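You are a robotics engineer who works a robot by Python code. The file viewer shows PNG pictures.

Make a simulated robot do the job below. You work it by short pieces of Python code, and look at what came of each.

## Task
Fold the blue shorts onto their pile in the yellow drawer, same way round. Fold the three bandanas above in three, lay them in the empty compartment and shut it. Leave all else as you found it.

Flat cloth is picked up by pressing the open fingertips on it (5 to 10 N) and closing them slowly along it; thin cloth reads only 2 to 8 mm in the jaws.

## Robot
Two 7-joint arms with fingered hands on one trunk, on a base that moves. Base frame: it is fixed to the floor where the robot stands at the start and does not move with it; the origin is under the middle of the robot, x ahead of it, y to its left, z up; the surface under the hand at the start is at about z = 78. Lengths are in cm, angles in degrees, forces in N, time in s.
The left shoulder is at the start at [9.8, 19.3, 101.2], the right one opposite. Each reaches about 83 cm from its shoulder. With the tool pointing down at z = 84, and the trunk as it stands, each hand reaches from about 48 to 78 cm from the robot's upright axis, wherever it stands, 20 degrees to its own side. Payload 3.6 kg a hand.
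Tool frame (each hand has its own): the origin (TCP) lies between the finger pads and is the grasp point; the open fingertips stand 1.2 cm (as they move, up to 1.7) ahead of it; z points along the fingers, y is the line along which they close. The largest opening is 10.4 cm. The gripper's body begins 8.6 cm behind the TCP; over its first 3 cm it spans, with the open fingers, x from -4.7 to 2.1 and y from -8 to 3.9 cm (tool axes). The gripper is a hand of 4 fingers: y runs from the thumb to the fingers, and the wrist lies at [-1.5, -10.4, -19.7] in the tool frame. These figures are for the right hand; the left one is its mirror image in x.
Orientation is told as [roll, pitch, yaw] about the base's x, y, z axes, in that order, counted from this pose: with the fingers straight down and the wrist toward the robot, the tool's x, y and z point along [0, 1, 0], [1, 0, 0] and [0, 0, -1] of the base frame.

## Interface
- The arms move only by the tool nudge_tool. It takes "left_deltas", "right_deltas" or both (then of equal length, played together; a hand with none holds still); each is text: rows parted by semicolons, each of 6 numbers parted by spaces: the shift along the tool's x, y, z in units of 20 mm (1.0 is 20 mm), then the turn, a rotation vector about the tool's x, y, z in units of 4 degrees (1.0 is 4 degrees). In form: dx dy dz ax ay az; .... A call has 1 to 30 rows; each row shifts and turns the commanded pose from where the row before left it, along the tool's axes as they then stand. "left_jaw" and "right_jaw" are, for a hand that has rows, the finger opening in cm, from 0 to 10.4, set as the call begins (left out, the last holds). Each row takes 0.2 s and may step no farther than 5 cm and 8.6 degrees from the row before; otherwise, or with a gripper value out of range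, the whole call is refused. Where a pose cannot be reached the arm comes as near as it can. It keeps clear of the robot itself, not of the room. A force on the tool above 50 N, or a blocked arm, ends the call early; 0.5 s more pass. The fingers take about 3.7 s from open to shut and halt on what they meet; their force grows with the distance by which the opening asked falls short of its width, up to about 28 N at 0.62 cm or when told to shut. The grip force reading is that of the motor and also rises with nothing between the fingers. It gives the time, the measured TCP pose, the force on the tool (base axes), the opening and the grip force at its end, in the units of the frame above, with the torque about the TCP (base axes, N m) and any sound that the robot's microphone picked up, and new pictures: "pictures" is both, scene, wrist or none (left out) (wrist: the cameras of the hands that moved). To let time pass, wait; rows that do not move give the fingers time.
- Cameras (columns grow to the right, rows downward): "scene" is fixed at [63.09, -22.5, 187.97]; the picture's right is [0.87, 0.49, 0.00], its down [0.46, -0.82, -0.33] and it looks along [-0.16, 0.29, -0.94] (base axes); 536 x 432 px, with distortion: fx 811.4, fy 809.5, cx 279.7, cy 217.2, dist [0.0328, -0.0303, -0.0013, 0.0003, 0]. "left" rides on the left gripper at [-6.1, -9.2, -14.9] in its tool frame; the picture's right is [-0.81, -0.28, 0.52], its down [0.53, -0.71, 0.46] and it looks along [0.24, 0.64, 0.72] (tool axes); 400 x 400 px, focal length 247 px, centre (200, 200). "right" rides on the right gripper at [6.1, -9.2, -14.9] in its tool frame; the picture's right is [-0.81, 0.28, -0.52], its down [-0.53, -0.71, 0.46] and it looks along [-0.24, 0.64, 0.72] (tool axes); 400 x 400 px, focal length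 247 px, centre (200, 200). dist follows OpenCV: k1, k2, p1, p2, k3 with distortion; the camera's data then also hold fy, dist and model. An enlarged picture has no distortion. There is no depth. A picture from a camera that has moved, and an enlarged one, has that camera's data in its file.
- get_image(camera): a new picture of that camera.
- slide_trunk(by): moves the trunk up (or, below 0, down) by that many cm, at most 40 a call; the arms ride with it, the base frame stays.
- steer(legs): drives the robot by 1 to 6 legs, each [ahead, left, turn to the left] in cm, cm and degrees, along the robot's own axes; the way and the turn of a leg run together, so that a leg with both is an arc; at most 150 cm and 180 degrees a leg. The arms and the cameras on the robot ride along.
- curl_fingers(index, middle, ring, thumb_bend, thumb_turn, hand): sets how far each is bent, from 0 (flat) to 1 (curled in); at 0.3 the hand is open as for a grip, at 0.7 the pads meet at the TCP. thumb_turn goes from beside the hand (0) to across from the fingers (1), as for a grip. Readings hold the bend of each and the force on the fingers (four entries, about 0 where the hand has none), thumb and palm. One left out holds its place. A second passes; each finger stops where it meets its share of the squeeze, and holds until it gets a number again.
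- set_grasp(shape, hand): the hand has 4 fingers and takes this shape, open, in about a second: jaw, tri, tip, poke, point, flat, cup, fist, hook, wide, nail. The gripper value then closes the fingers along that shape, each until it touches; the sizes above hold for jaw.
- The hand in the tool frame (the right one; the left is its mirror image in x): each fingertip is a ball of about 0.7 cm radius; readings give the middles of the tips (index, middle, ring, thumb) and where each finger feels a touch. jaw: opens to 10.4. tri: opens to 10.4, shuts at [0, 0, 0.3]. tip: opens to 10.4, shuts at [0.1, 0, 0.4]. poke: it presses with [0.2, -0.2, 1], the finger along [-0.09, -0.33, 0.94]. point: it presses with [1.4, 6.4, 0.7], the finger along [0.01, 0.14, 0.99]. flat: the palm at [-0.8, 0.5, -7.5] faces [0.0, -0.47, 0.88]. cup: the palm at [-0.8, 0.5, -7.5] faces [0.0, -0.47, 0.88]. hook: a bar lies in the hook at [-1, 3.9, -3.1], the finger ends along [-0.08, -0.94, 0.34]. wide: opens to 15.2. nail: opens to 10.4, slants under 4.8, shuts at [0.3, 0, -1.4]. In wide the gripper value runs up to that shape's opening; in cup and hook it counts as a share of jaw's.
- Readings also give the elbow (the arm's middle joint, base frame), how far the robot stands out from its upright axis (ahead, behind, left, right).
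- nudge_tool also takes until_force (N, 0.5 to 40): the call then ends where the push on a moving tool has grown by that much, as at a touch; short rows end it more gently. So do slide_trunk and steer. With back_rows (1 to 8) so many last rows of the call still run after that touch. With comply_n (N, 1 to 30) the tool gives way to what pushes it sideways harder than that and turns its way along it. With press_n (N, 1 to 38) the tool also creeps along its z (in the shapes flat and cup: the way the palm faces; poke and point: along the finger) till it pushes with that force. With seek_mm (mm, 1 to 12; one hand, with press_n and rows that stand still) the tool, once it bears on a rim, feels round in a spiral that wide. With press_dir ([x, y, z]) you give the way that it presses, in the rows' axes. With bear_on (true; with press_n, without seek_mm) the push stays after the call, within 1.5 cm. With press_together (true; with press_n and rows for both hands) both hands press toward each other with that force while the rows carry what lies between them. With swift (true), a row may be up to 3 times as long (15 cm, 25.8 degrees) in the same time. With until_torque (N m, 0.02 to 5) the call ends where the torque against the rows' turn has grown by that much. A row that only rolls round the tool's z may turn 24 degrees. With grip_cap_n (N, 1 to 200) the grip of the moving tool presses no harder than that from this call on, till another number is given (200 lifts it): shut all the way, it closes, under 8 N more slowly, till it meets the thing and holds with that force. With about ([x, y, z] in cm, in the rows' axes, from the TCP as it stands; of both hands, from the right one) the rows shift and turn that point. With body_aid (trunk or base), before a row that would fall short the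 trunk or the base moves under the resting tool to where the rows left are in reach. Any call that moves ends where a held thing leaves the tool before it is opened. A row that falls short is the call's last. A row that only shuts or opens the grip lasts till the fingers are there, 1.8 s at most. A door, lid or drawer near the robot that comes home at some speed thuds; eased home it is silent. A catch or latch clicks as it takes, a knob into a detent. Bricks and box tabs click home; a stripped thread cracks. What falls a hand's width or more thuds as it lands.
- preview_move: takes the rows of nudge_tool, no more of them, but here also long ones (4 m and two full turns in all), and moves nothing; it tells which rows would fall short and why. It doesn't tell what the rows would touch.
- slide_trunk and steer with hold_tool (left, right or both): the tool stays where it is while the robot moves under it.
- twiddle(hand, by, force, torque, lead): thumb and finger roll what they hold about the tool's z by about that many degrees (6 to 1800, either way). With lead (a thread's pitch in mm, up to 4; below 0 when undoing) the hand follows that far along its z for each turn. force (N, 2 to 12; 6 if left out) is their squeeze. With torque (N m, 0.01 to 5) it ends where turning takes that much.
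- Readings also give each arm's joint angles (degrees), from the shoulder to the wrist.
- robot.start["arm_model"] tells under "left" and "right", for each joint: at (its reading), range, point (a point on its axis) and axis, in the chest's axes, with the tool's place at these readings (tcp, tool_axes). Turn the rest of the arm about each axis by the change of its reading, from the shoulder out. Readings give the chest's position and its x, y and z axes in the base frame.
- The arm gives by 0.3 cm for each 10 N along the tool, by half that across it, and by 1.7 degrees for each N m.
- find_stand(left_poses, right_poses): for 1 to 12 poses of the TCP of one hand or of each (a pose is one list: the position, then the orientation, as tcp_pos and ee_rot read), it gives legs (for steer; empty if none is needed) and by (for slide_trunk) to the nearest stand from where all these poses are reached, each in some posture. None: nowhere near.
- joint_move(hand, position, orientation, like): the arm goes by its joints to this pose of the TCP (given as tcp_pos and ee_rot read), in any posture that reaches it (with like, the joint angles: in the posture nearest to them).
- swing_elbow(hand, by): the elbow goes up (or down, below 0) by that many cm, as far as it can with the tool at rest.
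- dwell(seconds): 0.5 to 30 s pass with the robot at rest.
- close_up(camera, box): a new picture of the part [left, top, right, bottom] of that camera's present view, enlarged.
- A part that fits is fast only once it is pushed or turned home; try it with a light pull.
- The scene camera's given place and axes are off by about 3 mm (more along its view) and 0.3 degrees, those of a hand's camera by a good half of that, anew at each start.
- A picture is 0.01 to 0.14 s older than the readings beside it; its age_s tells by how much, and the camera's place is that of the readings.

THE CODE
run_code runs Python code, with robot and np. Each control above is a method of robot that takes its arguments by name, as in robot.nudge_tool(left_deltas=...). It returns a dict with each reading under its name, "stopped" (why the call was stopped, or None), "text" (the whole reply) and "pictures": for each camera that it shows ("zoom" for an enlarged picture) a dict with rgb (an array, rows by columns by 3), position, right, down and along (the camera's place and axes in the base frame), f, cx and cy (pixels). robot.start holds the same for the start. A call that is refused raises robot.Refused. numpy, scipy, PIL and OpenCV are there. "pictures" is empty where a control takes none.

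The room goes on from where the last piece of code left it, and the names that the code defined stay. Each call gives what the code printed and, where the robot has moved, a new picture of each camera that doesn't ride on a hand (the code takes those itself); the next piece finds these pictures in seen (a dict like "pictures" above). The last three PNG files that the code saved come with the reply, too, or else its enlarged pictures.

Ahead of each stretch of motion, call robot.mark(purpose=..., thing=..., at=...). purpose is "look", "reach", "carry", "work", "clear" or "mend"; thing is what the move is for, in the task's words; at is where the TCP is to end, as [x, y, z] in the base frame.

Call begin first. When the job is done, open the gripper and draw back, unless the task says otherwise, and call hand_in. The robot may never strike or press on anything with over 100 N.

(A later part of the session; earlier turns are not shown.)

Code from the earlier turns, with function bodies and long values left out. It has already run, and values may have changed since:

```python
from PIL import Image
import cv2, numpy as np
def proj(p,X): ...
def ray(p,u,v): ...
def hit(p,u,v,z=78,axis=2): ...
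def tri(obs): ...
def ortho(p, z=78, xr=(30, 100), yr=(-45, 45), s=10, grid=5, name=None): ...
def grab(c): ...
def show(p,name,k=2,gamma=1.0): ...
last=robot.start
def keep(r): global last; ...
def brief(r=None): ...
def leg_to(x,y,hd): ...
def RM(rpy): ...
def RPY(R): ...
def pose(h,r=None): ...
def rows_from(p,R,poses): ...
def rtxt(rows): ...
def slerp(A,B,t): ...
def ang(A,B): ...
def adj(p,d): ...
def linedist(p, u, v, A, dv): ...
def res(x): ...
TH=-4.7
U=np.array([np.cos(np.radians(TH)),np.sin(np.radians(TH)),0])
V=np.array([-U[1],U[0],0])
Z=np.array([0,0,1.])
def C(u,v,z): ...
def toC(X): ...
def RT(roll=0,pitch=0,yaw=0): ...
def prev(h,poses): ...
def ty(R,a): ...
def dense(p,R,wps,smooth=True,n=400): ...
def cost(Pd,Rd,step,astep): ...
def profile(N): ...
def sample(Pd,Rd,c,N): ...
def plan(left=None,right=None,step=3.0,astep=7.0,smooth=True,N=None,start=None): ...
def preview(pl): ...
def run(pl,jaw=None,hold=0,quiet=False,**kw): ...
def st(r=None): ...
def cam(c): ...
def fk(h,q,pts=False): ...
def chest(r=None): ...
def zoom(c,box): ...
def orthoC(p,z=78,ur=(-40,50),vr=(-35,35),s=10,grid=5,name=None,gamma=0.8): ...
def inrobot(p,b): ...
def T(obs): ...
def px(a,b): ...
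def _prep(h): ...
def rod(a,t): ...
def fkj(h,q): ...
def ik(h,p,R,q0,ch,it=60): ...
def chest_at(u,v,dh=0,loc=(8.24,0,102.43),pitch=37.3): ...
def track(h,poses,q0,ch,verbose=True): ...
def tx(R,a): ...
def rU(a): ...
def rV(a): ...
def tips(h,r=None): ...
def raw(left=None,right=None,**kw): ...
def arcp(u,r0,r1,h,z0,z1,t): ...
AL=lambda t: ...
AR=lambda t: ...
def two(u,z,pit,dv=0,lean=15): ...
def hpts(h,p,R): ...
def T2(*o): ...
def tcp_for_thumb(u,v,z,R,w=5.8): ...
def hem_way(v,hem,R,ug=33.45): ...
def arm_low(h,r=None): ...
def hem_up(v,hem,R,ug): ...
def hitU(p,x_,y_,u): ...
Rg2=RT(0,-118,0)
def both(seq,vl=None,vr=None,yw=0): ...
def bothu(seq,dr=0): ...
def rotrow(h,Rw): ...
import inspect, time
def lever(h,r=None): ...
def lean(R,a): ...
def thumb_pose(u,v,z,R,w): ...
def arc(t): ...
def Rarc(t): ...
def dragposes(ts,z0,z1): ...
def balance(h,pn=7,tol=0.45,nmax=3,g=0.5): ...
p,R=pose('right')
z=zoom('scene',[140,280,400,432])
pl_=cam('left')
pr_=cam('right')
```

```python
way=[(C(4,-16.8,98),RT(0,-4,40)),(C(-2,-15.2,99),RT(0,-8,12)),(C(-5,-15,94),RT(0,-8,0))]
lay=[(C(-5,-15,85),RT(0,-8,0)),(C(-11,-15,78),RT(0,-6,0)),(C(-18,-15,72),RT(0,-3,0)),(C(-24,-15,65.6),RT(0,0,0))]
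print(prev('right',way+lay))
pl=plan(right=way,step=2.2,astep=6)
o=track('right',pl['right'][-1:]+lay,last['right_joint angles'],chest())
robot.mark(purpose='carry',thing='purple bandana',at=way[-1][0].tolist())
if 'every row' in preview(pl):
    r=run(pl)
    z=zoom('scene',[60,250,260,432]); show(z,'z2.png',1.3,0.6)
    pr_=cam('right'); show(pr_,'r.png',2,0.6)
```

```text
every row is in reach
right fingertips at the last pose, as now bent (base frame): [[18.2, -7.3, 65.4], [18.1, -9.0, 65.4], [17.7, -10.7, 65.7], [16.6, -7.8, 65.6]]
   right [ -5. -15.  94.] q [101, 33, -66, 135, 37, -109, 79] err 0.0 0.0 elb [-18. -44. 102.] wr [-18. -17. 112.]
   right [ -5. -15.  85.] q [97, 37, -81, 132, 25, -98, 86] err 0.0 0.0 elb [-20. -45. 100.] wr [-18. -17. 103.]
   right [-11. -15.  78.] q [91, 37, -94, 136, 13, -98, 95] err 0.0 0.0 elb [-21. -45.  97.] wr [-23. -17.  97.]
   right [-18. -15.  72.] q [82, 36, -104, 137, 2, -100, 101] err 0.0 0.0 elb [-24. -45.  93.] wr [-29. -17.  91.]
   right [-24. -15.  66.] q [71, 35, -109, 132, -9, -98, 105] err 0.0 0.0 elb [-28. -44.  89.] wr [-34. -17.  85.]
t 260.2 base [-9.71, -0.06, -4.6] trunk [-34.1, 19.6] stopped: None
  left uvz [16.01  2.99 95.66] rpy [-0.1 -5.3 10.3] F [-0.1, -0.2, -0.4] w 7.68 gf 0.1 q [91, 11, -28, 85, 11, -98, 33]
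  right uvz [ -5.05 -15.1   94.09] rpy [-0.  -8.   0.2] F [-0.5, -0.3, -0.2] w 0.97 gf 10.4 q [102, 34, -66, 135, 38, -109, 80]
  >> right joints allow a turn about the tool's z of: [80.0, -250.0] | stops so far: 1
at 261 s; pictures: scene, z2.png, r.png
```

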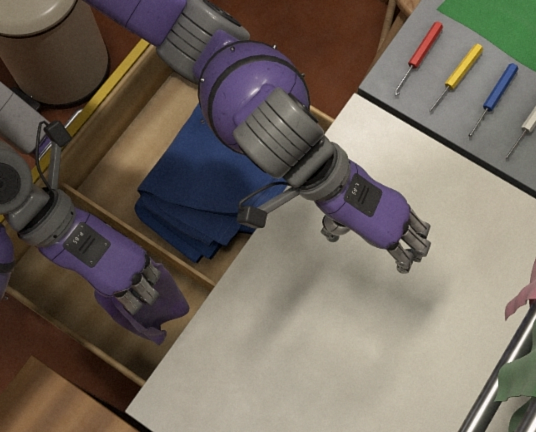

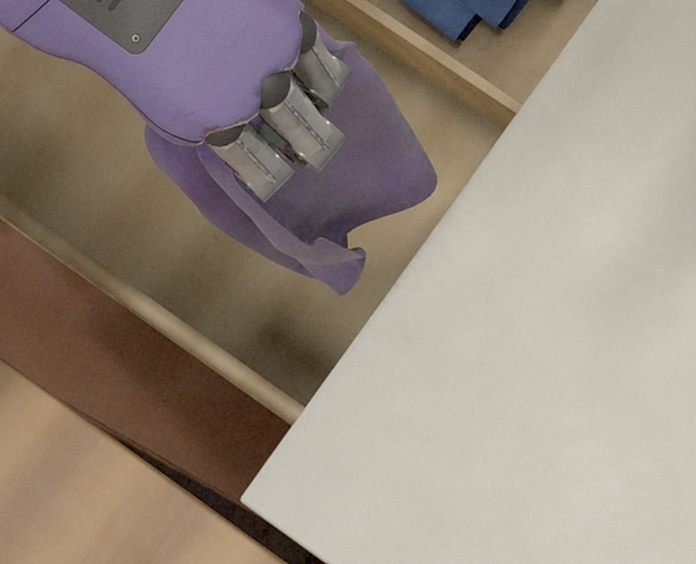

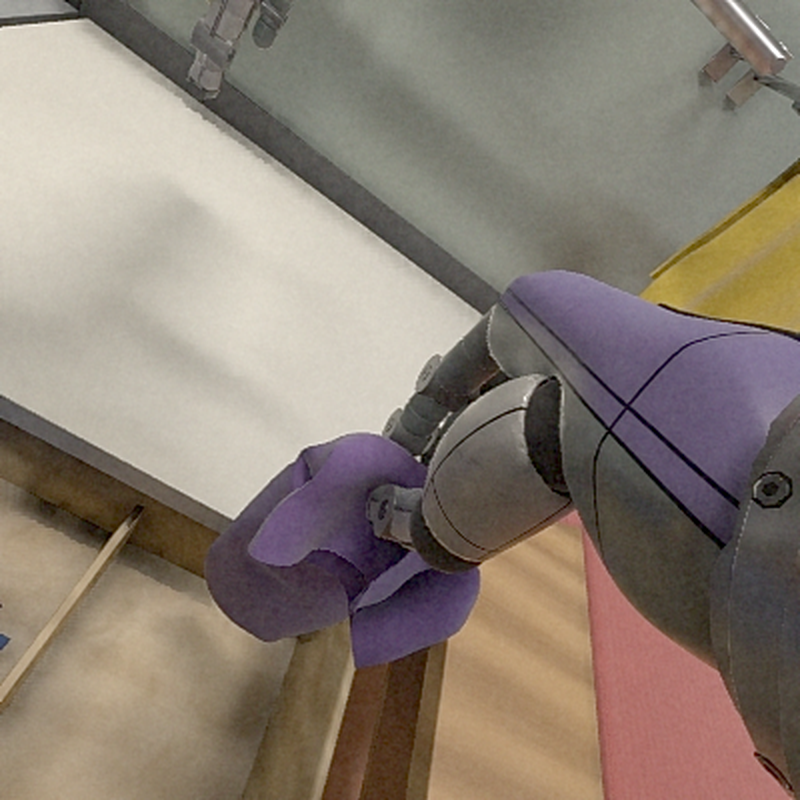

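```python
z=zoom('scene',[90,255,200,355]); show(z,'z2.png',1.8,0.5)
z=zoom('right',[90,200,250,345]); show(z,'z.png',1.6,0.5)
ps=cam('scene')
for pt in [(-5,-15,94),(-5,-15,74),(-5,-10.7,74),(-5,-19.3,74),(-2,-15,74),(-8,-15,74)]:
    print(pt,proj(ps,C(*pt))[0].round(0), proj(cam('right'),C(*pt))[0].round(0)*2)
```

```text
(-5, -15, 94) [136. 277.] [394. 494.]
(-5, -15, 74) [160. 314.] [220. 632.]
(-5, -10.7, 74) [178. 289.] [156. 602.]
(-5, -19.3, 74) [141. 338.] [280. 660.]
(-2, -15, 74) [177. 325.] [242. 588.]
(-8, -15, 74) [143. 302.] [196. 684.]
at 266 s; pictures: z2.png, z.png
```

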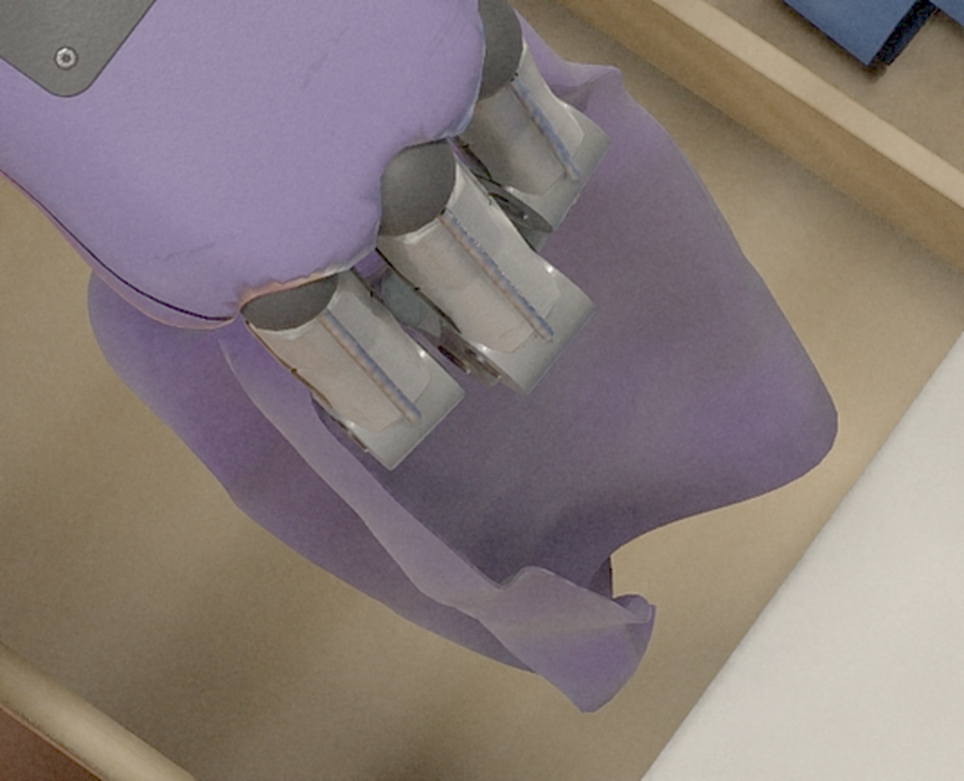

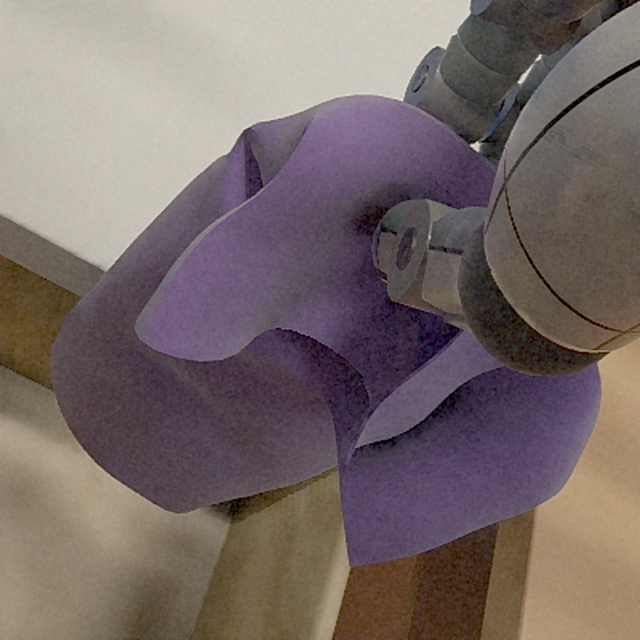

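```python
way=[(C(-3.6,-15,88),RT(0,-8,0)),(C(-3.6,-15,83.4),RT(0,-7,0)),(C(-7.8,-15,79),RT(0,-6,0)),(C(-13,-15,74.5),RT(0,-5,0)),(C(-18,-15,70.6),RT(0,-4,0)),(C(-21.3,-15,68.8),RT(0,-3,0))]
pl=plan(right=way,step=1.8,astep=6)
robot.mark(purpose='carry',thing='purple bandana',at=C(-21,-15,65.4).tolist())
print(preview(pl)[:200])
if 'every row' in preview(pl):
    r=run(pl)
    z=zoom('scene',[0,190,230,400]); show(z,'z2.png',1.3,0.6)
    pr_=cam('right'); show(pr_,'r.png',2,0.6)
    print(hpts('right',*pose('right')))
```

```text
every row is in reach
t 271.4 base [-9.71, -0.06, -4.6] trunk [-34.1, 19.6] stopped: None
  left uvz [16.01  2.99 95.7 ] rpy [-0.1 -5.3 10.3] F [0.0, -0.4, -0.2] w 7.68 gf 0.1 q [91, 11, -28, 85, 11, -98, 33]
  right uvz [-21.33 -14.89  68.81] rpy [ 0.1 -2.8 -0.1] F [0.1, -0.2, -0.2] w 0.97 gf 9.9 q [68, 36, -99, 135, -10, -100, 96]
  >> right joints allow a turn about the tool's z of: [20.0, -100.0] | stops so far: 1
[[-29.8 -19.6  77. ]
 [-29.7 -12.8  77. ]
 [-29.9 -19.6  80. ]
 [-29.9 -12.8  80. ]
 [-17.9 -19.6  77.6]
 [-17.9 -12.8  77.6]
 [-31.2  -8.8  83.3]
 [-32.7 -16.4  88. ]
 [-27.5 -14.9  72.5]]
at 271 s; pictures: scene, z2.png, r.png
```

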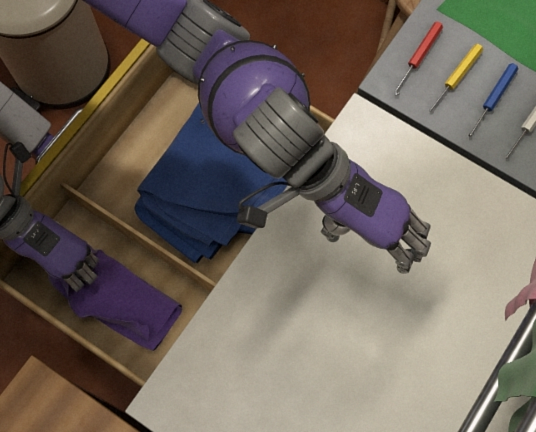

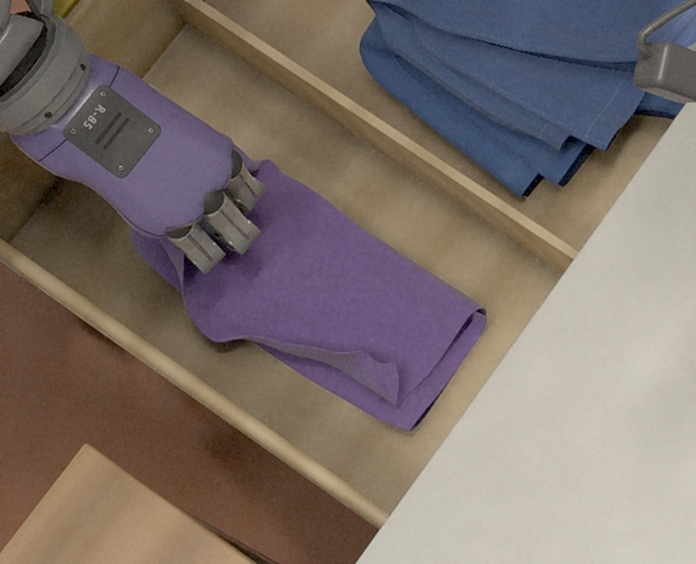

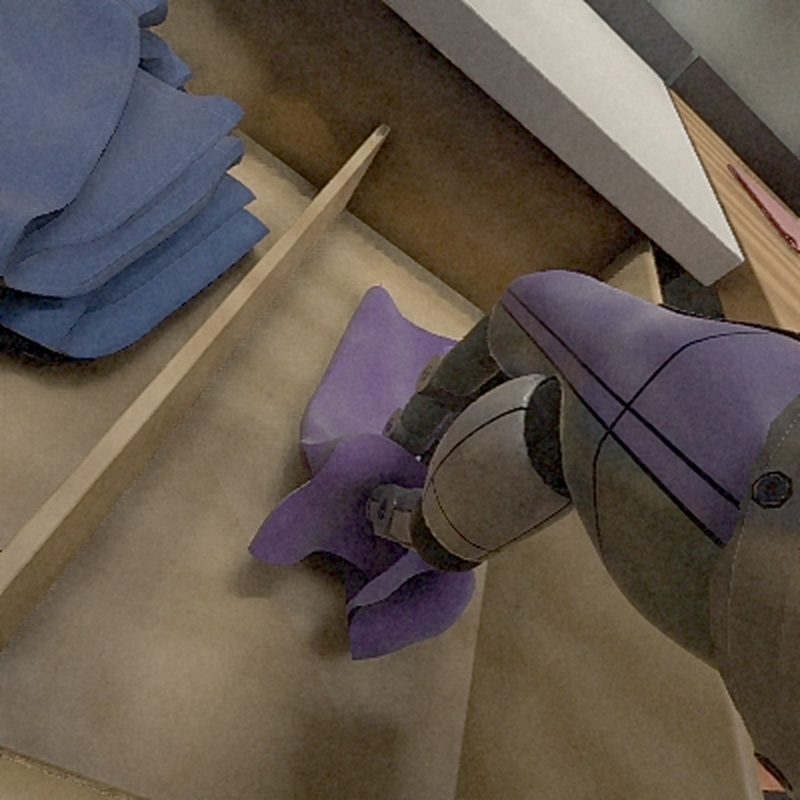

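```python
pl=plan(right=[(C(-20.9,-14.9,67.2),RT(0,-3,0)),(C(-20.5,-14.9,65.6),RT(-0.5,-3,0))],N=5)
r=run(pl,quiet=True)
r=raw(right=[np.zeros(6)]*4,press_n=3)
print(tips('right'),lever('right'))
pr_=cam('right'); show(pr_,'r.png',2,0.6)
```

```text
>> right joints allow a turn about the tool's z of: [30.0, -100.0] | stops so far: 1
t 274.0 base [-9.71, -0.06, -4.6] trunk [-34.1, 19.6] stopped: None
  left uvz [16.    2.99 95.7 ] rpy [-0.1 -5.3 10.3] F [0.1, -0.3, -0.1] w 7.68 gf 0.0 q [91, 11, -28, 85, 11, -98, 33]
  right uvz [-20.41 -14.9   65.24] rpy [-0.3 -3.1  0. ] F [-0.2, -0.2, 0.8] w 0.97 gf 9.9 q [67, 36, -101, 128, -12, -93, 98]
[[-19.54 -14.37  64.99]
 [-19.4  -16.08  64.95]
 [-19.67 -17.69  65.22]
 [-21.08 -14.85  65.16]] (1.04, 0.8)
at 274 s; pictures: scene, r.png
```

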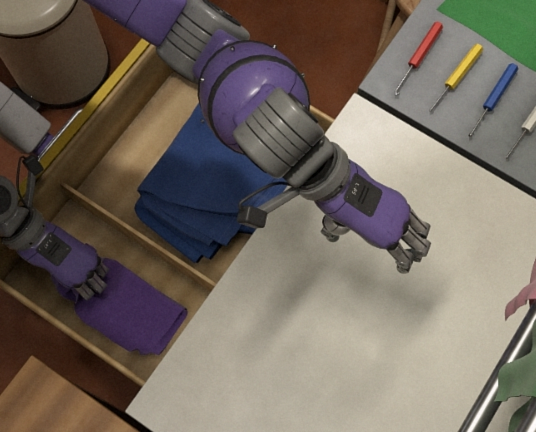

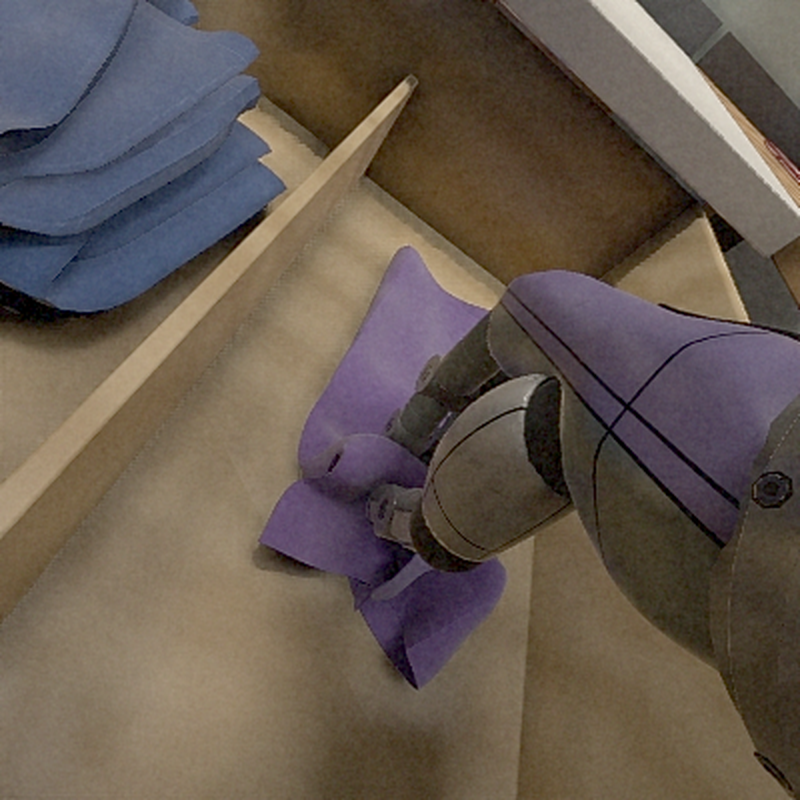

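```python
robot.mark(purpose='clear',thing='purple bandana',at=C(-22.4,-14.9,65.2).tolist())
rows=[np.array([0,-0.14,0.03,-0.3/4,0,0])]*2+[np.array([0,-0.14,0,0.2/4,0,0])]*5+[np.zeros(6)]
r=raw(right=rows,right_jaw=4.9,press_n=2.5)
print(tips('right'),lever('right'))
pr_=cam('right'); show(pr_,'r.png',2,0.6)
```

```text
t 276.1 base [-9.71, -0.06, -4.6] trunk [-34.1, 19.6] stopped: None
  left uvz [16.01  2.99 95.7 ] rpy [-0.1 -5.3 10.3] F [0.1, -0.3, -0.3] w 7.68 gf 0.0 q [91, 11, -28, 85, 11, -98, 33]
  right uvz [-22.32 -14.94  64.71] rpy [-0.6 -2.7  0. ] F [0.2, 0.0, 0.0] w 4.84 gf 0.0 q [64, 36, -102, 128, -14, -95, 98]
code93:11: RuntimeWarning: divide by zero encountered in scalar divide
  return round(float(100*(Tq@ax)/F[2]),2),round(float(F[2]),1)
[[-19.08 -14.35  64.45]
 [-19.09 -16.    64.51]
 [-19.11 -17.64  64.9 ]
 [-25.61 -14.99  64.31]] (-inf, 0.0)
at 276 s; pictures: scene, r.png
```

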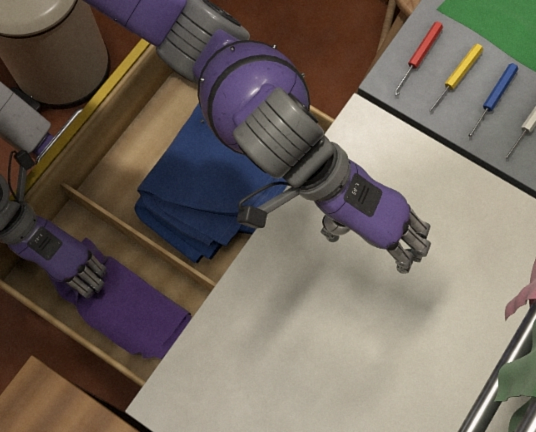

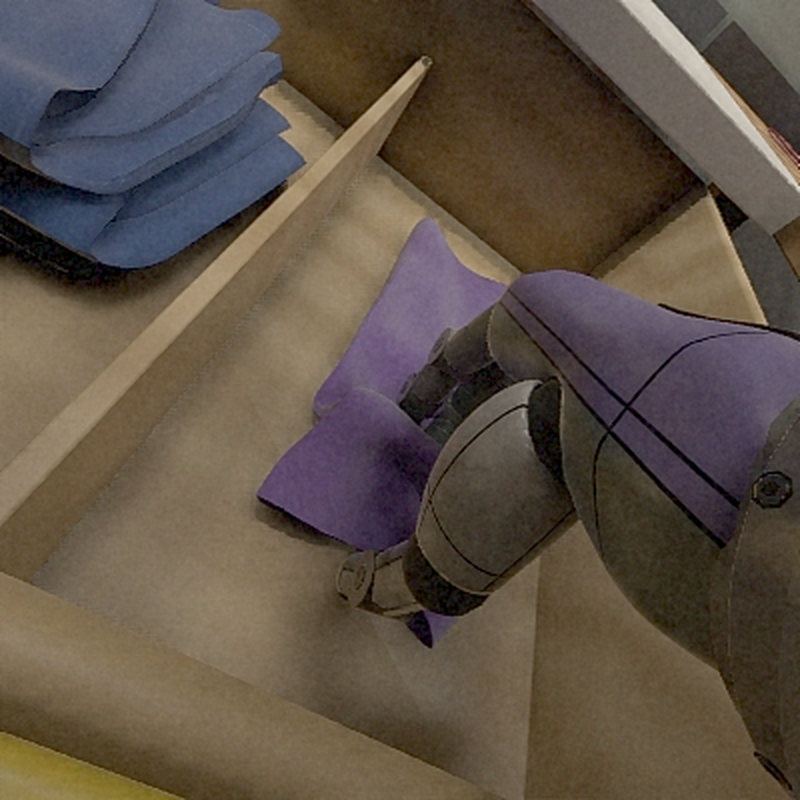

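```python
pl=plan(right=[(C(-22.0,-14.9,66.5),RT(0,-3,0)),(C(-21.5,-14.9,69.5),RT(0,-4,0))],N=5)
r=run(pl)
z=zoom('right',[90,170,290,370]); show(z,'z.png',1.5,0.5)
z=zoom('scene',[0,190,230,400]); show(z,'z2.png',1.3,0.6)
a=orthoC(cam('right'),64,(-34,2),(-25,-4),24,name='o.png',gamma=0.5)
```

```text
t 277.5 base [-9.71, -0.06, -4.6] trunk [-34.1, 19.5] stopped: None
  left uvz [16.01  2.99 95.73] rpy [-0.1 -5.4 10.3] F [0.0, -0.3, -0.3] w 7.68 gf 0.1 q [91, 11, -28, 85, 11, -98, 33]
  right uvz [-21.55 -14.92  69.55] rpy [ 0.2 -3.7  0.1] F [0.1, 0.2, -0.4] w 4.84 gf 0.1 q [67, 36, -99, 137, -12, -101, 95]
  >> right joints allow a turn about the tool's z of: [20.0, -100.0] | stops so far: 1
at 278 s; pictures: scene, z.png, z2.png, o.png
```

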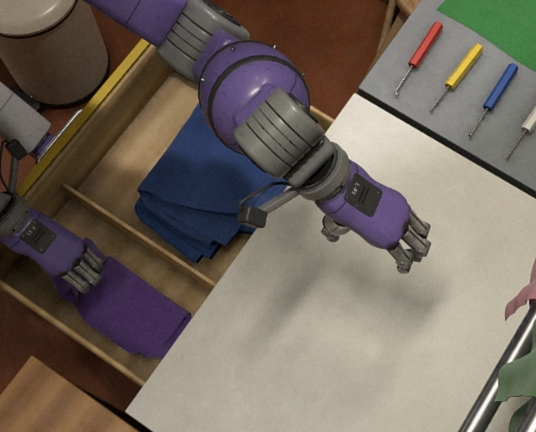

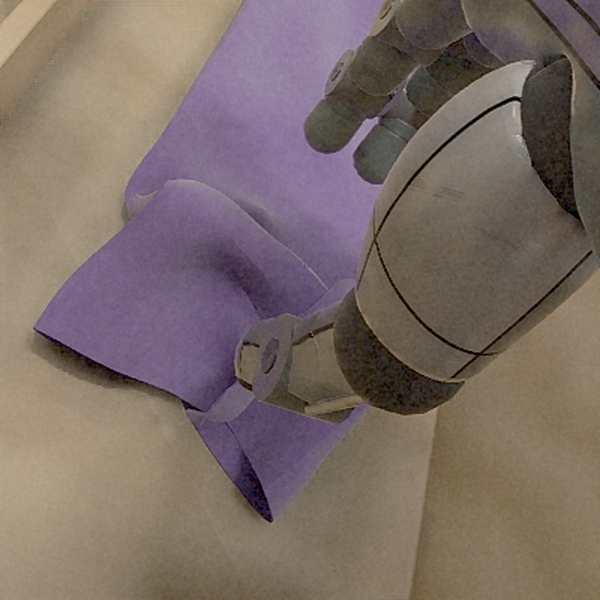

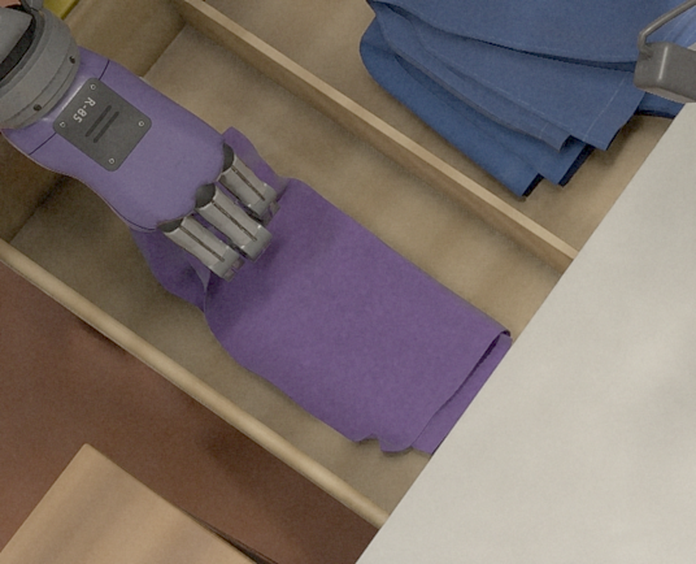

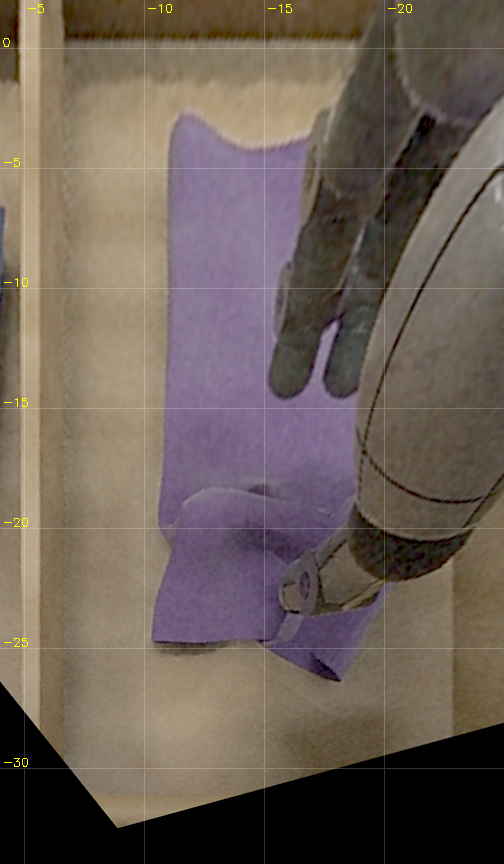

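```python
Rq=RT(0,-5,0)
p1,_=thumb_pose(-23.7,-13.6,64.75,Rq,4.9)
robot.mark(purpose='work',thing='purple bandana: pull the ridge flat',at=C(-22.6,-13.6,64.8).tolist())
r=run(plan(right=[(p1+1.5*Z,Rq),(p1,Rq)],N=5),quiet=True)
r=raw(right=[np.zeros(6)]*6,press_n=4)
print(tips('right'),r['right_torque'])
z=zoom('right',[90,170,290,370]); show(z,'z.png',1.5,0.5)
```

```text
>> right joints allow a turn about the tool's z of: [70.0, -100.0] | stops so far: 1
t 280.3 base [-9.71, -0.06, -4.6] trunk [-34.1, 19.5] stopped: None
  left uvz [15.99  2.99 95.7 ] rpy [-0.1 -5.3 10.3] F [-0.1, -0.3, -0.3] w 7.68 gf 0.0 q [91, 11, -28, 85, 11, -98, 33]
  right uvz [-20.5  -13.62  64.83] rpy [ 0.  -5.   0.1] F [-0.2, 0.7, 3.2] w 4.88 gf 0.1 q [65, 33, -101, 126, -15, -94, 98]
[[-17.26 -13.02  64.7 ]
 [-17.26 -14.67  64.75]
 [-17.29 -16.31  65.12]
 [-23.77 -13.67  64.29]] [-0.03, 0.14, -0.04]
at 280 s; pictures: scene, z.png
```

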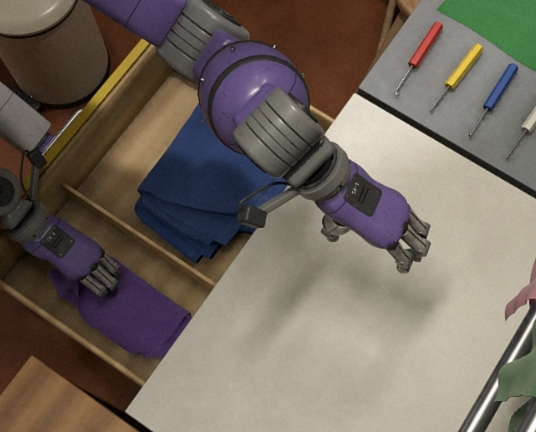

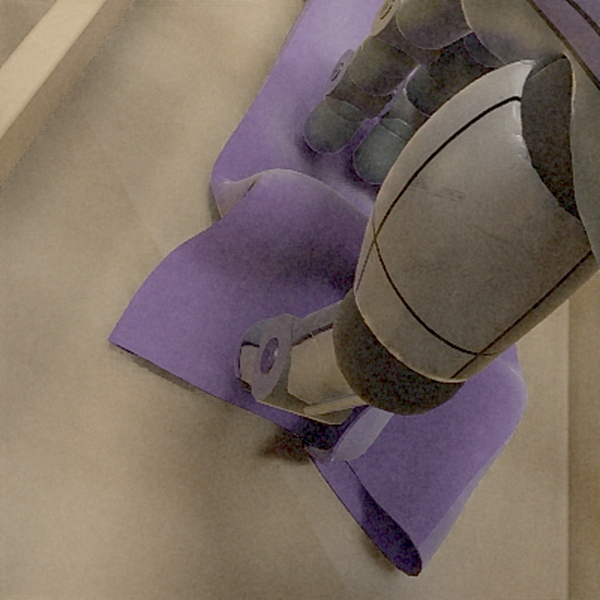

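```python
rows=[np.array([0,-0.16,0,0.2/4,0,0])]*6+[np.zeros(6)]
r=raw(right=rows,right_jaw=8.2,press_n=3.5)
print(tips('right'),r['right_torque'])
z=zoom('right',[90,170,290,370]); show(z,'z0.png',1.3,0.5)
robot.mark(purpose='clear',thing='purple bandana',at=C(-20,-15,72).tolist())
p,R=pose('right')
r=run(plan(right=[(p+1.5*Z,R),(C(-20,-15,72),RT(0,-5,0))],N=6))
z=zoom('right',[90,150,310,370]); show(z,'z.png',1.5,0.5)
a=orthoC(cam('right'),63.6,(-34,2),(-25,-4),24,name='o.png',gamma=0.5)
```

```text
t 282.2 base [-9.71, -0.06, -4.6] trunk [-34.1, 19.5] stopped: None
  left uvz [15.99  2.99 95.7 ] rpy [-0.1 -5.3 10.3] F [-0.1, 0.0, -0.3] w 7.68 gf 0.0 q [91, 11, -28, 85, 11, -98, 33]
  right uvz [-22.39 -13.58  64.72] rpy [-0.1 -3.8  0.1] F [-0.6, -0.3, 4.1] w 8.15 gf 0.0 q [63, 33, -102, 127, -16, -96, 98]
[[-17.6  -13.04  64.7 ]
 [-17.64 -14.7   64.6 ]
 [-17.66 -16.21  65.04]
 [-27.38 -13.61  64.11]] [0.03, 0.19, 0.02]
t 283.8 base [-9.71, -0.06, -4.6] trunk [-34.0, 19.6] stopped: None
  left uvz [16.01  2.99 95.69] rpy [-0.1 -5.3 10.3] F [0.0, -0.3, -0.3] w 7.68 gf 0.0 q [91, 11, -28, 85, 11, -98, 33]
  right uvz [-20.03 -15.03  71.91] rpy [ 0.1 -5.1  0.1] F [0.0, -0.3, -0.3] w 8.15 gf 0.1 q [68, 37, -96, 139, -10, -103, 92]
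  >> right joints allow a turn about the tool's z of: [60.0, -100.0] | stops so far: 1
at 284 s; pictures: scene, z0.png, z.png, o.png
```

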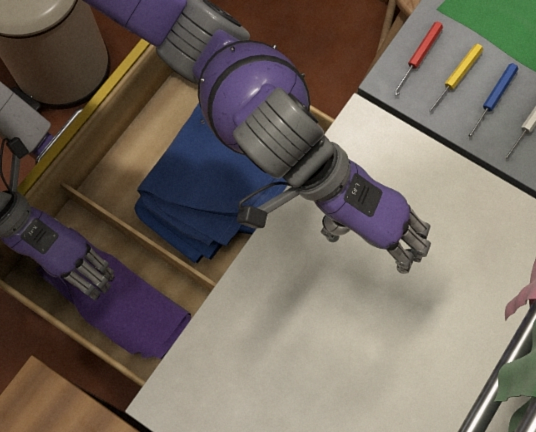

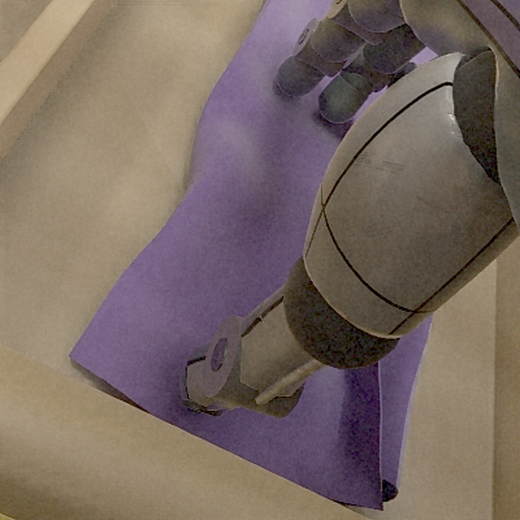

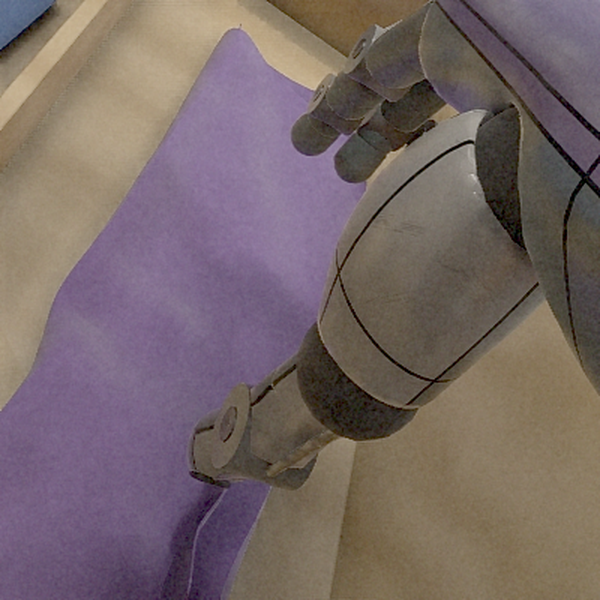

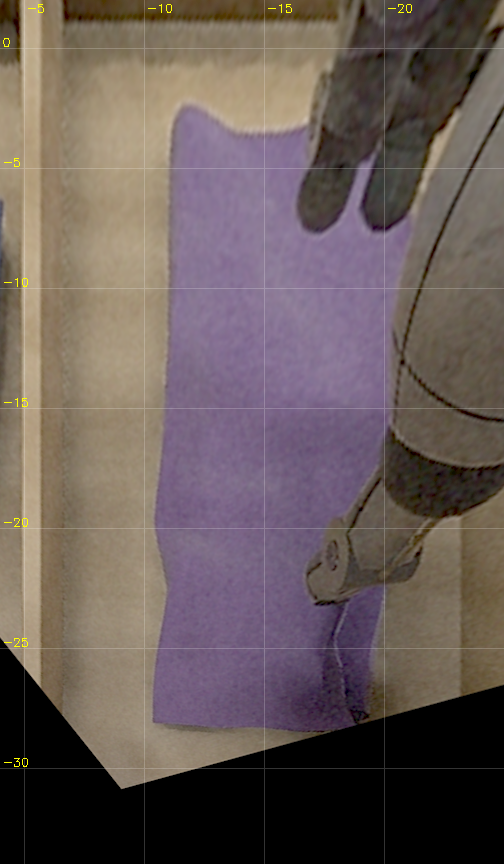

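```python
GV={'left':9.3,'right':-8.9}; GH={'left':122.6,'right':123.8}
cp,cR=chest(); loc=toC(cp)-np.array([-52,-9,0]); print(loc,last['robot x, y, heading'],toC(np.r_[last['robot x, y, heading'][:2],0]))
def shifted(ch,du,dv): return (ch[0]+du*U+dv*V,ch[1])
W=9.5
for S in [(8,8),(10,8)]:
  for h in ('left','right'):
    g=[(tcp_for_thumb(u,GV[h],GH[h]+dz,Rg2,W),Rg2) for u,dz in ((28,-1.4),(33.8,-1.4),(33.8,2.4))]
    pre=(g[0][0]-S[0]*U-S[1]*V,Rg2)
    mid=[(C(-10,-19,88),RT(0,-30,0)),(C(3,-19,106),RT(0,-70,0))] if h=='right' else [(C(16,2.5,108),RT(0,-55,5))]
    pl=plan(**{h:mid+[pre]},step=4,astep=8)
    o=track(h,pl[h],last[h+'_joint angles'],chest(),verbose=False)
    print(S,h,len(pl[h]),max(x[1] for x in o),o[-1][0].round())
    o=track(h,g,o[-1][0],shifted(chest(),*S))
```

```text
[  6.49039432  -0.56113963 111.89      ] [-9.71, -0.06, -4.6] [-51.49299191  -9.52127533   0.        ]
(8, 8) left 17 0.0001542401309501579 [  88.   18.  -38.   83. -111.  -44.  128.]
   left [ 25.   9. 126.] q [88, 18, -38, 83, -111, -44, 128] err 0.0 0.0 elb [-9. 25. 96.] wr [ 13.  11. 108.]
   left [ 31.   9. 126.] q [99, 15, -47, 61, -113, -52, 141] err 0.0 0.0 elb [ -7.  23. 101.] wr [ 18.  11. 108.]
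   left [ 31.   9. 130.] q [103, 15, -48, 61, -109, -49, 138] err 0.0 0.0 elb [ -6.  24. 103.] wr [ 18.  11. 111.]
(8, 8) right 19 5.2987239661793755 [  95.   17.  -49.   80. -101.  -50.  122.]
   right [ 25.  -9. 127.] q [95, 17, -49, 80, -101, -50, 122] err 0.0 0.0 elb [ -8. -28.  99.] wr [ 13. -10. 109.]
   right [ 31.  -9. 127.] q [104, 11, -54, 58, -106, -55, 137] err 0.0 0.0 elb [ -6. -25. 103.] wr [ 18. -10. 109.]
   right [ 31.  -9. 131.] q [108, 11, -53, 58, -103, -52, 135] err 0.0 0.0 elb [ -5. -25. 105.] wr [ 18. -10. 113.]
(10, 8) left 17 0.00017801340962787793 [  85.   19.  -37.   89. -108.  -42.  124.]
   left [ 25.   9. 126.] q [85, 19, -37, 89, -108, -42, 124] err 0.0 0.0 elb [-8. 26. 95.] wr [ 13.  11. 108.]
   left [ 31.   9. 126.] q [95, 16, -44, 69, -112, -49, 136] err 0.0 0.0 elb [-6. 24. 99.] wr [ 18.  11. 108.]
   left [ 31.   9. 130.] q [99, 16, -43, 70, -109, -46, 133] err 0.0 0.0 elb [ -5.  24. 101.] wr [ 18.  11. 111.]
(10, 8) right 19 5.2943634095111545 [ 92.  18. -47.  86. -99. -50. 117.]
   right [ 25.  -9. 127.] q [92, 18, -47, 86, -99, -50, 117] err 0.0 0.0 elb [ -7. -29.  98.] wr [ 13. -10. 109.]
   right [ 31.  -9. 127.] q [100, 14, -52, 66, -105, -53, 131] err 0.0 0.0 elb [ -5. -26. 101.] wr [ 18. -10. 109.]
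   right [ 31.  -9. 131.] q [104, 13, -50, 67, -102, -49, 129] err 0.0 0.0 elb [ -4. -26. 103.] wr [ 18. -10. 113.]
at 284 s; pictures: none, as the robot has not moved
```

```python
S=(8,8)
pre={h:(tcp_for_thumb(28,GV[h],GH[h]-1.5,Rg2,W)-S[0]*U-S[1]*V,Rg2) for h in GV}
pl=plan(right=[(C(-12,-16.5,81),RT(0,-12,0)),(C(3,-17.5,92),RT(0,-35,0)),(C(13,-17.5,109),RT(0,-78,0)),pre['right']],
        left=[(C(16,4.5,108),RT(0,-55,5)),pre['left']],step=4.2,astep=7.5)
print(len(pl['left']),preview(pl))
for h in GV:
    o=track(h,pl[h],last[h+'_joint angles'],chest(),verbose=False);print(h,max(x[1] for x in o),[x[0].round().astype(int).tolist() for x in o[::4]])
```

```text
21 every row is in reach
left 0.0002634550049487103 [[91, 13, -30, 88, 12, -97, 35], [86, 22, -34, 105, 5, -86, 42], [81, 27, -36, 113, -10, -70, 48], [77, 26, -34, 111, -35, -50, 60], [76, 16, -27, 100, -78, -30, 91], [87, 17, -37, 82, -113, -43, 129]]
right 1.8602322234763292e-05 [[67, 37, -92, 141, -10, -103, 89], [77, 40, -76, 142, 0, -102, 79], [86, 40, -70, 131, -8, -87, 75], [91, 38, -70, 120, -33, -73, 82], [97, 32, -69, 102, -62, -63, 99], [106, 24, -69, 80, -85, -64, 121]]
at 284 s; pictures: scene
```

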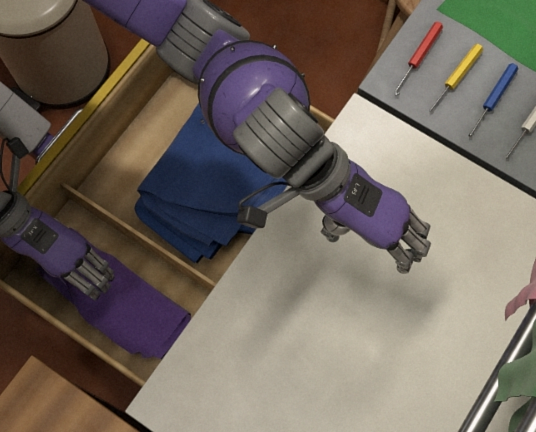

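```python
robot.mark(purpose='reach',thing='green bandana',at=tcp_for_thumb(33.8,GV['right'],GH['right']+2.4,Rg2,W).tolist())
r=run(pl,jaw={'left':W,'right':W})
if not r['stopped']:
    b=np.r_[last['robot x, y, heading'][:2],0]+S[0]*U+S[1]*V
    r=keep(robot.steer(legs=[leg_to(b[0],b[1],TH)]));st()
    print(tips('left'),tips('right'))
    pl_=cam('left'); show(pl_,'l.png',2,0.7)
    pr_=cam('right'); show(pr_,'r.png',2,0.7)
    z=zoom('scene',[0,190,230,400]); show(z,'z2.png',1.3,0.6)
```

```text
t 288.4 base [-9.71, -0.06, -4.6] trunk [-34.0, 19.6] stopped: None
  left uvz [ 17.21   1.16 125.95] rpy [ 179.8  -62.2 -179.8] F [-0.1, -0.4, -0.2] w 9.44 gf 0.0 q [87, 16, -35, 82, -114, -42, 129]
  right uvz [ 16.92 -17.1  127.27] rpy [-180.   -62.   179.8] F [0.4, -0.1, -0.4] w 9.55 gf 0.0 q [112, 26, -77, 81, -79, -70, 121]
  >> left joints allow a turn about the tool's z of: [300.0, -180.0] | right joints allow a turn about the tool's z of: [160.0, -120.0] | stops so far: 1
t 290.1 base [-1.57, 7.44, -5.1] trunk [-34.0, 19.6] stopped: None
  left uvz [ 25.26   8.97 125.88] rpy [179.9 -62.3 179.9] F [0.0, -0.8, -0.5] w 9.44 gf 0.1 q [87, 16, -35, 83, -114, -42, 129]
  right uvz [ 24.9   -9.34 127.2 ] rpy [-179.9  -62.   179.6] F [0.3, 0.1, 0.2] w 9.55 gf 0.1 q [112, 26, -77, 81, -79, -70, 121]
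[[ 23.13   8.31 130.84]
 [ 23.15  10.14 130.9 ]
 [ 22.72  11.71 130.73]
 [ 28.1    9.   121.18]] [[ 22.77  -8.76 132.3 ]
 [ 22.75 -10.42 132.2 ]
 [ 22.41 -12.07 132.07]
 [ 27.72  -9.36 122.46]]
at 290 s; pictures: scene, l.png, r.png, z2.png
```

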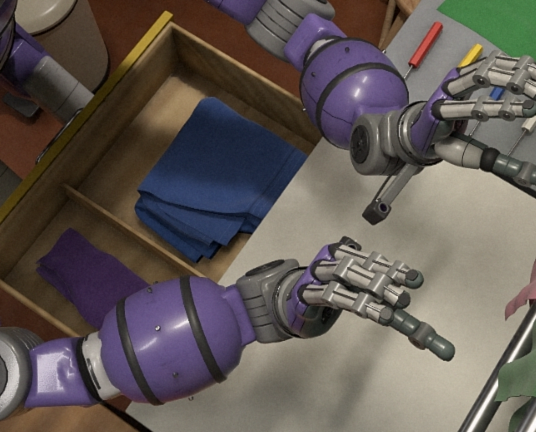

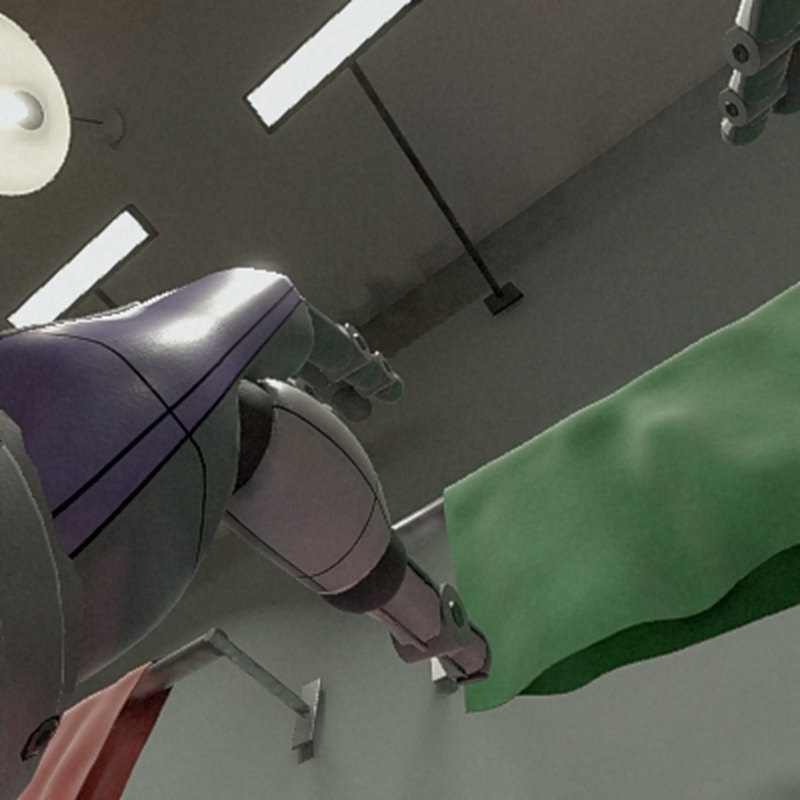

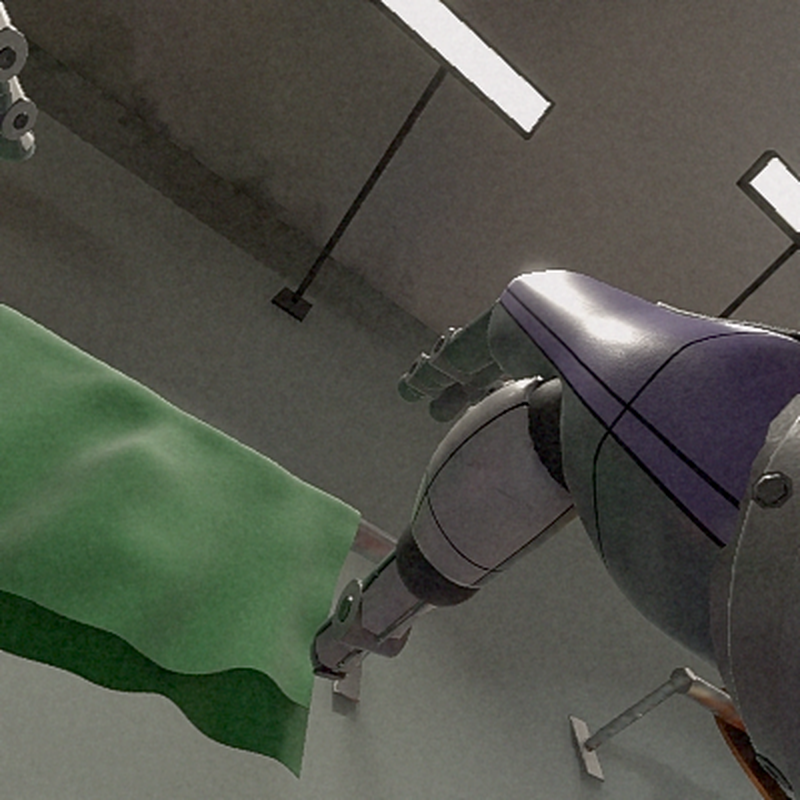

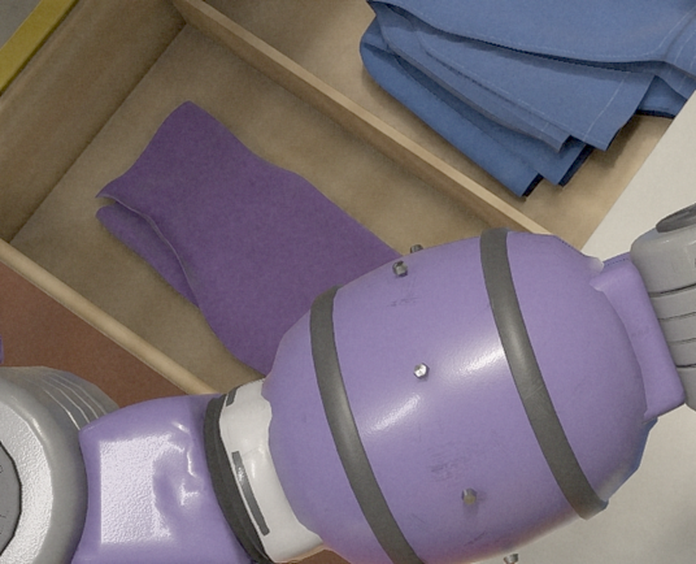

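```python
A_l,A_r=pl_,pr_
for nm,p_,pts in (('L',A_l,[(467,712),(520,692),(560,660),(620,625),(700,612)]),('R',A_r,[(308,706),(280,688),(250,668),(200,673),(165,668),(299,778)])):
    for x,y in pts: print(nm,(x,y),hitU(p_,x/2,y/2,32.5),hitU(p_,x/2,y/2,35))
zl=zoom('left',[200,280,320,400]); zr=zoom('right',[80,280,200,400])
ims=[np.array(Image.fromarray((255*(z['rgb']/255.)**0.6).astype(np.uint8)).resize((600,600))) for z in (zl,zr)]
Image.fromarray(np.hstack(ims)).save('z.png')
z=zoom('scene',[436,250,536,432]); show(z,'z2.png',1.5,0.7)
print(zl['rgb'].shape,toC(A_l['position']),toC(A_r['position']))
```

```text
L (467, 712) [ 32.5  11.4 122.5] [ 35.   12.8 124.3]
L (520, 692) [ 32.5   9.2 122.4] [ 35.   10.2 124.2]
L (560, 660) [ 32.5   7.4 122.9] [ 35.    8.1 124.7]
L (620, 625) [ 32.5   5.  123.1] [ 35.    5.3 125. ]
L (700, 612) [ 32.5   2.5 122.4] [ 35.    2.4 124.2]
R (308, 706) [ 32.5 -10.8 123.9] [ 35.  -12.  125.7]
R (280, 688) [ 32.5  -9.6 124.1] [ 35.  -10.6 125.9]
R (250, 668) [ 32.5  -8.3 124.3] [ 35.   -9.1 126.2]
R (200, 673) [ 32.5  -6.7 123.4] [ 35.   -7.2 125.1]
R (165, 668) [ 32.5  -5.5 123.1] [ 35.   -5.9 124.7]
R (299, 778) [ 32.5 -11.  121.5] [ 35.  -12.2 123. ]
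(400, 400, 3) [ 16.18605962   2.83018562 110.74214492] [ 16.08347209  -3.07048175 112.00075473]
at 290 s; pictures: z.png, z2.png
```

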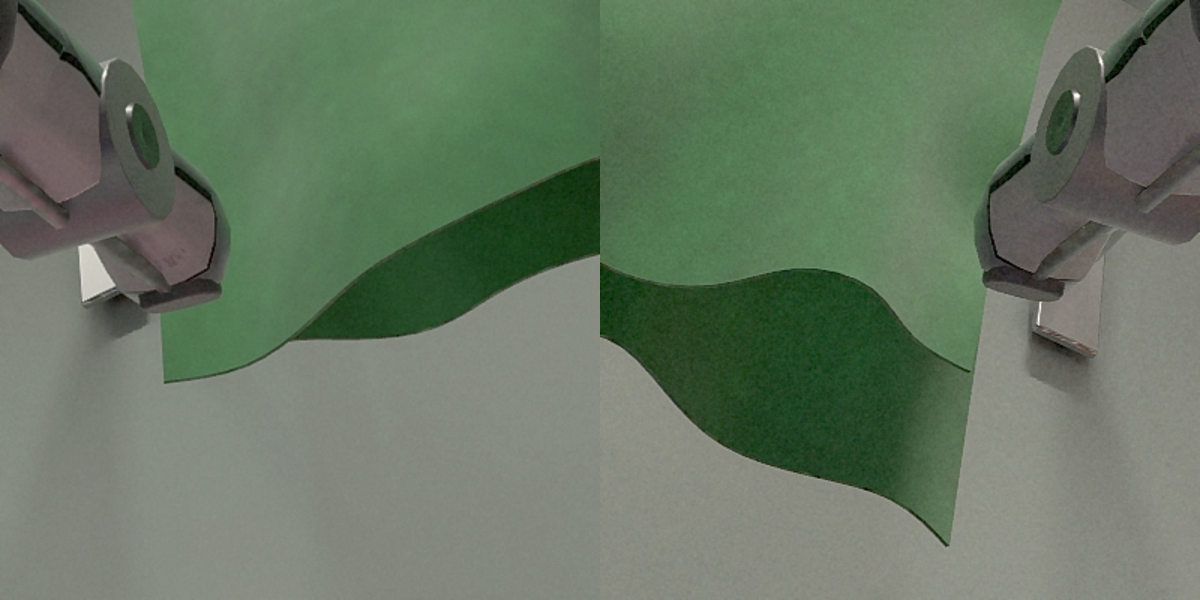

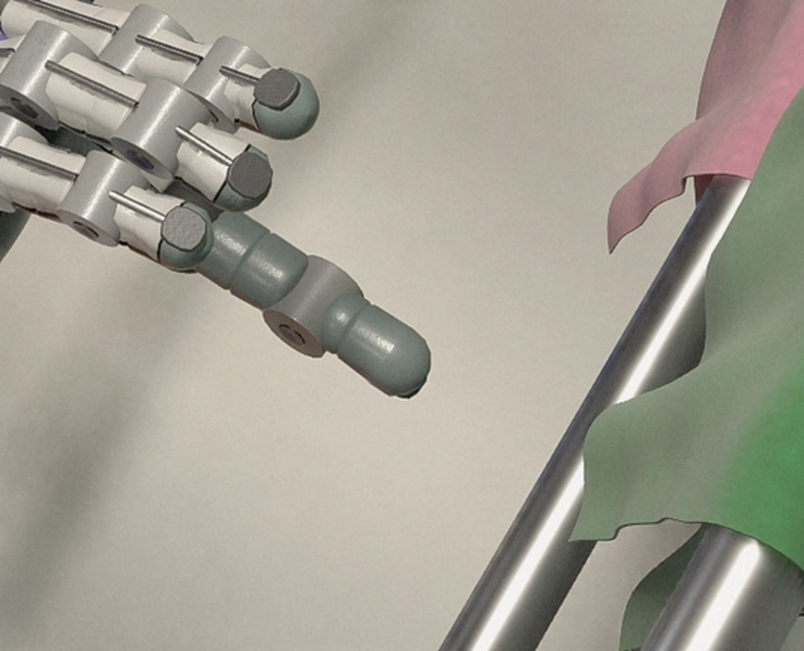

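```python
zs=z
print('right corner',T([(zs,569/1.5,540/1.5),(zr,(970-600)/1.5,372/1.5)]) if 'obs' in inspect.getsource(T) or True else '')
```

```text
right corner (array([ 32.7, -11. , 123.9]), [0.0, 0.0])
at 290 s; pictures: none, as the robot has not moved
```

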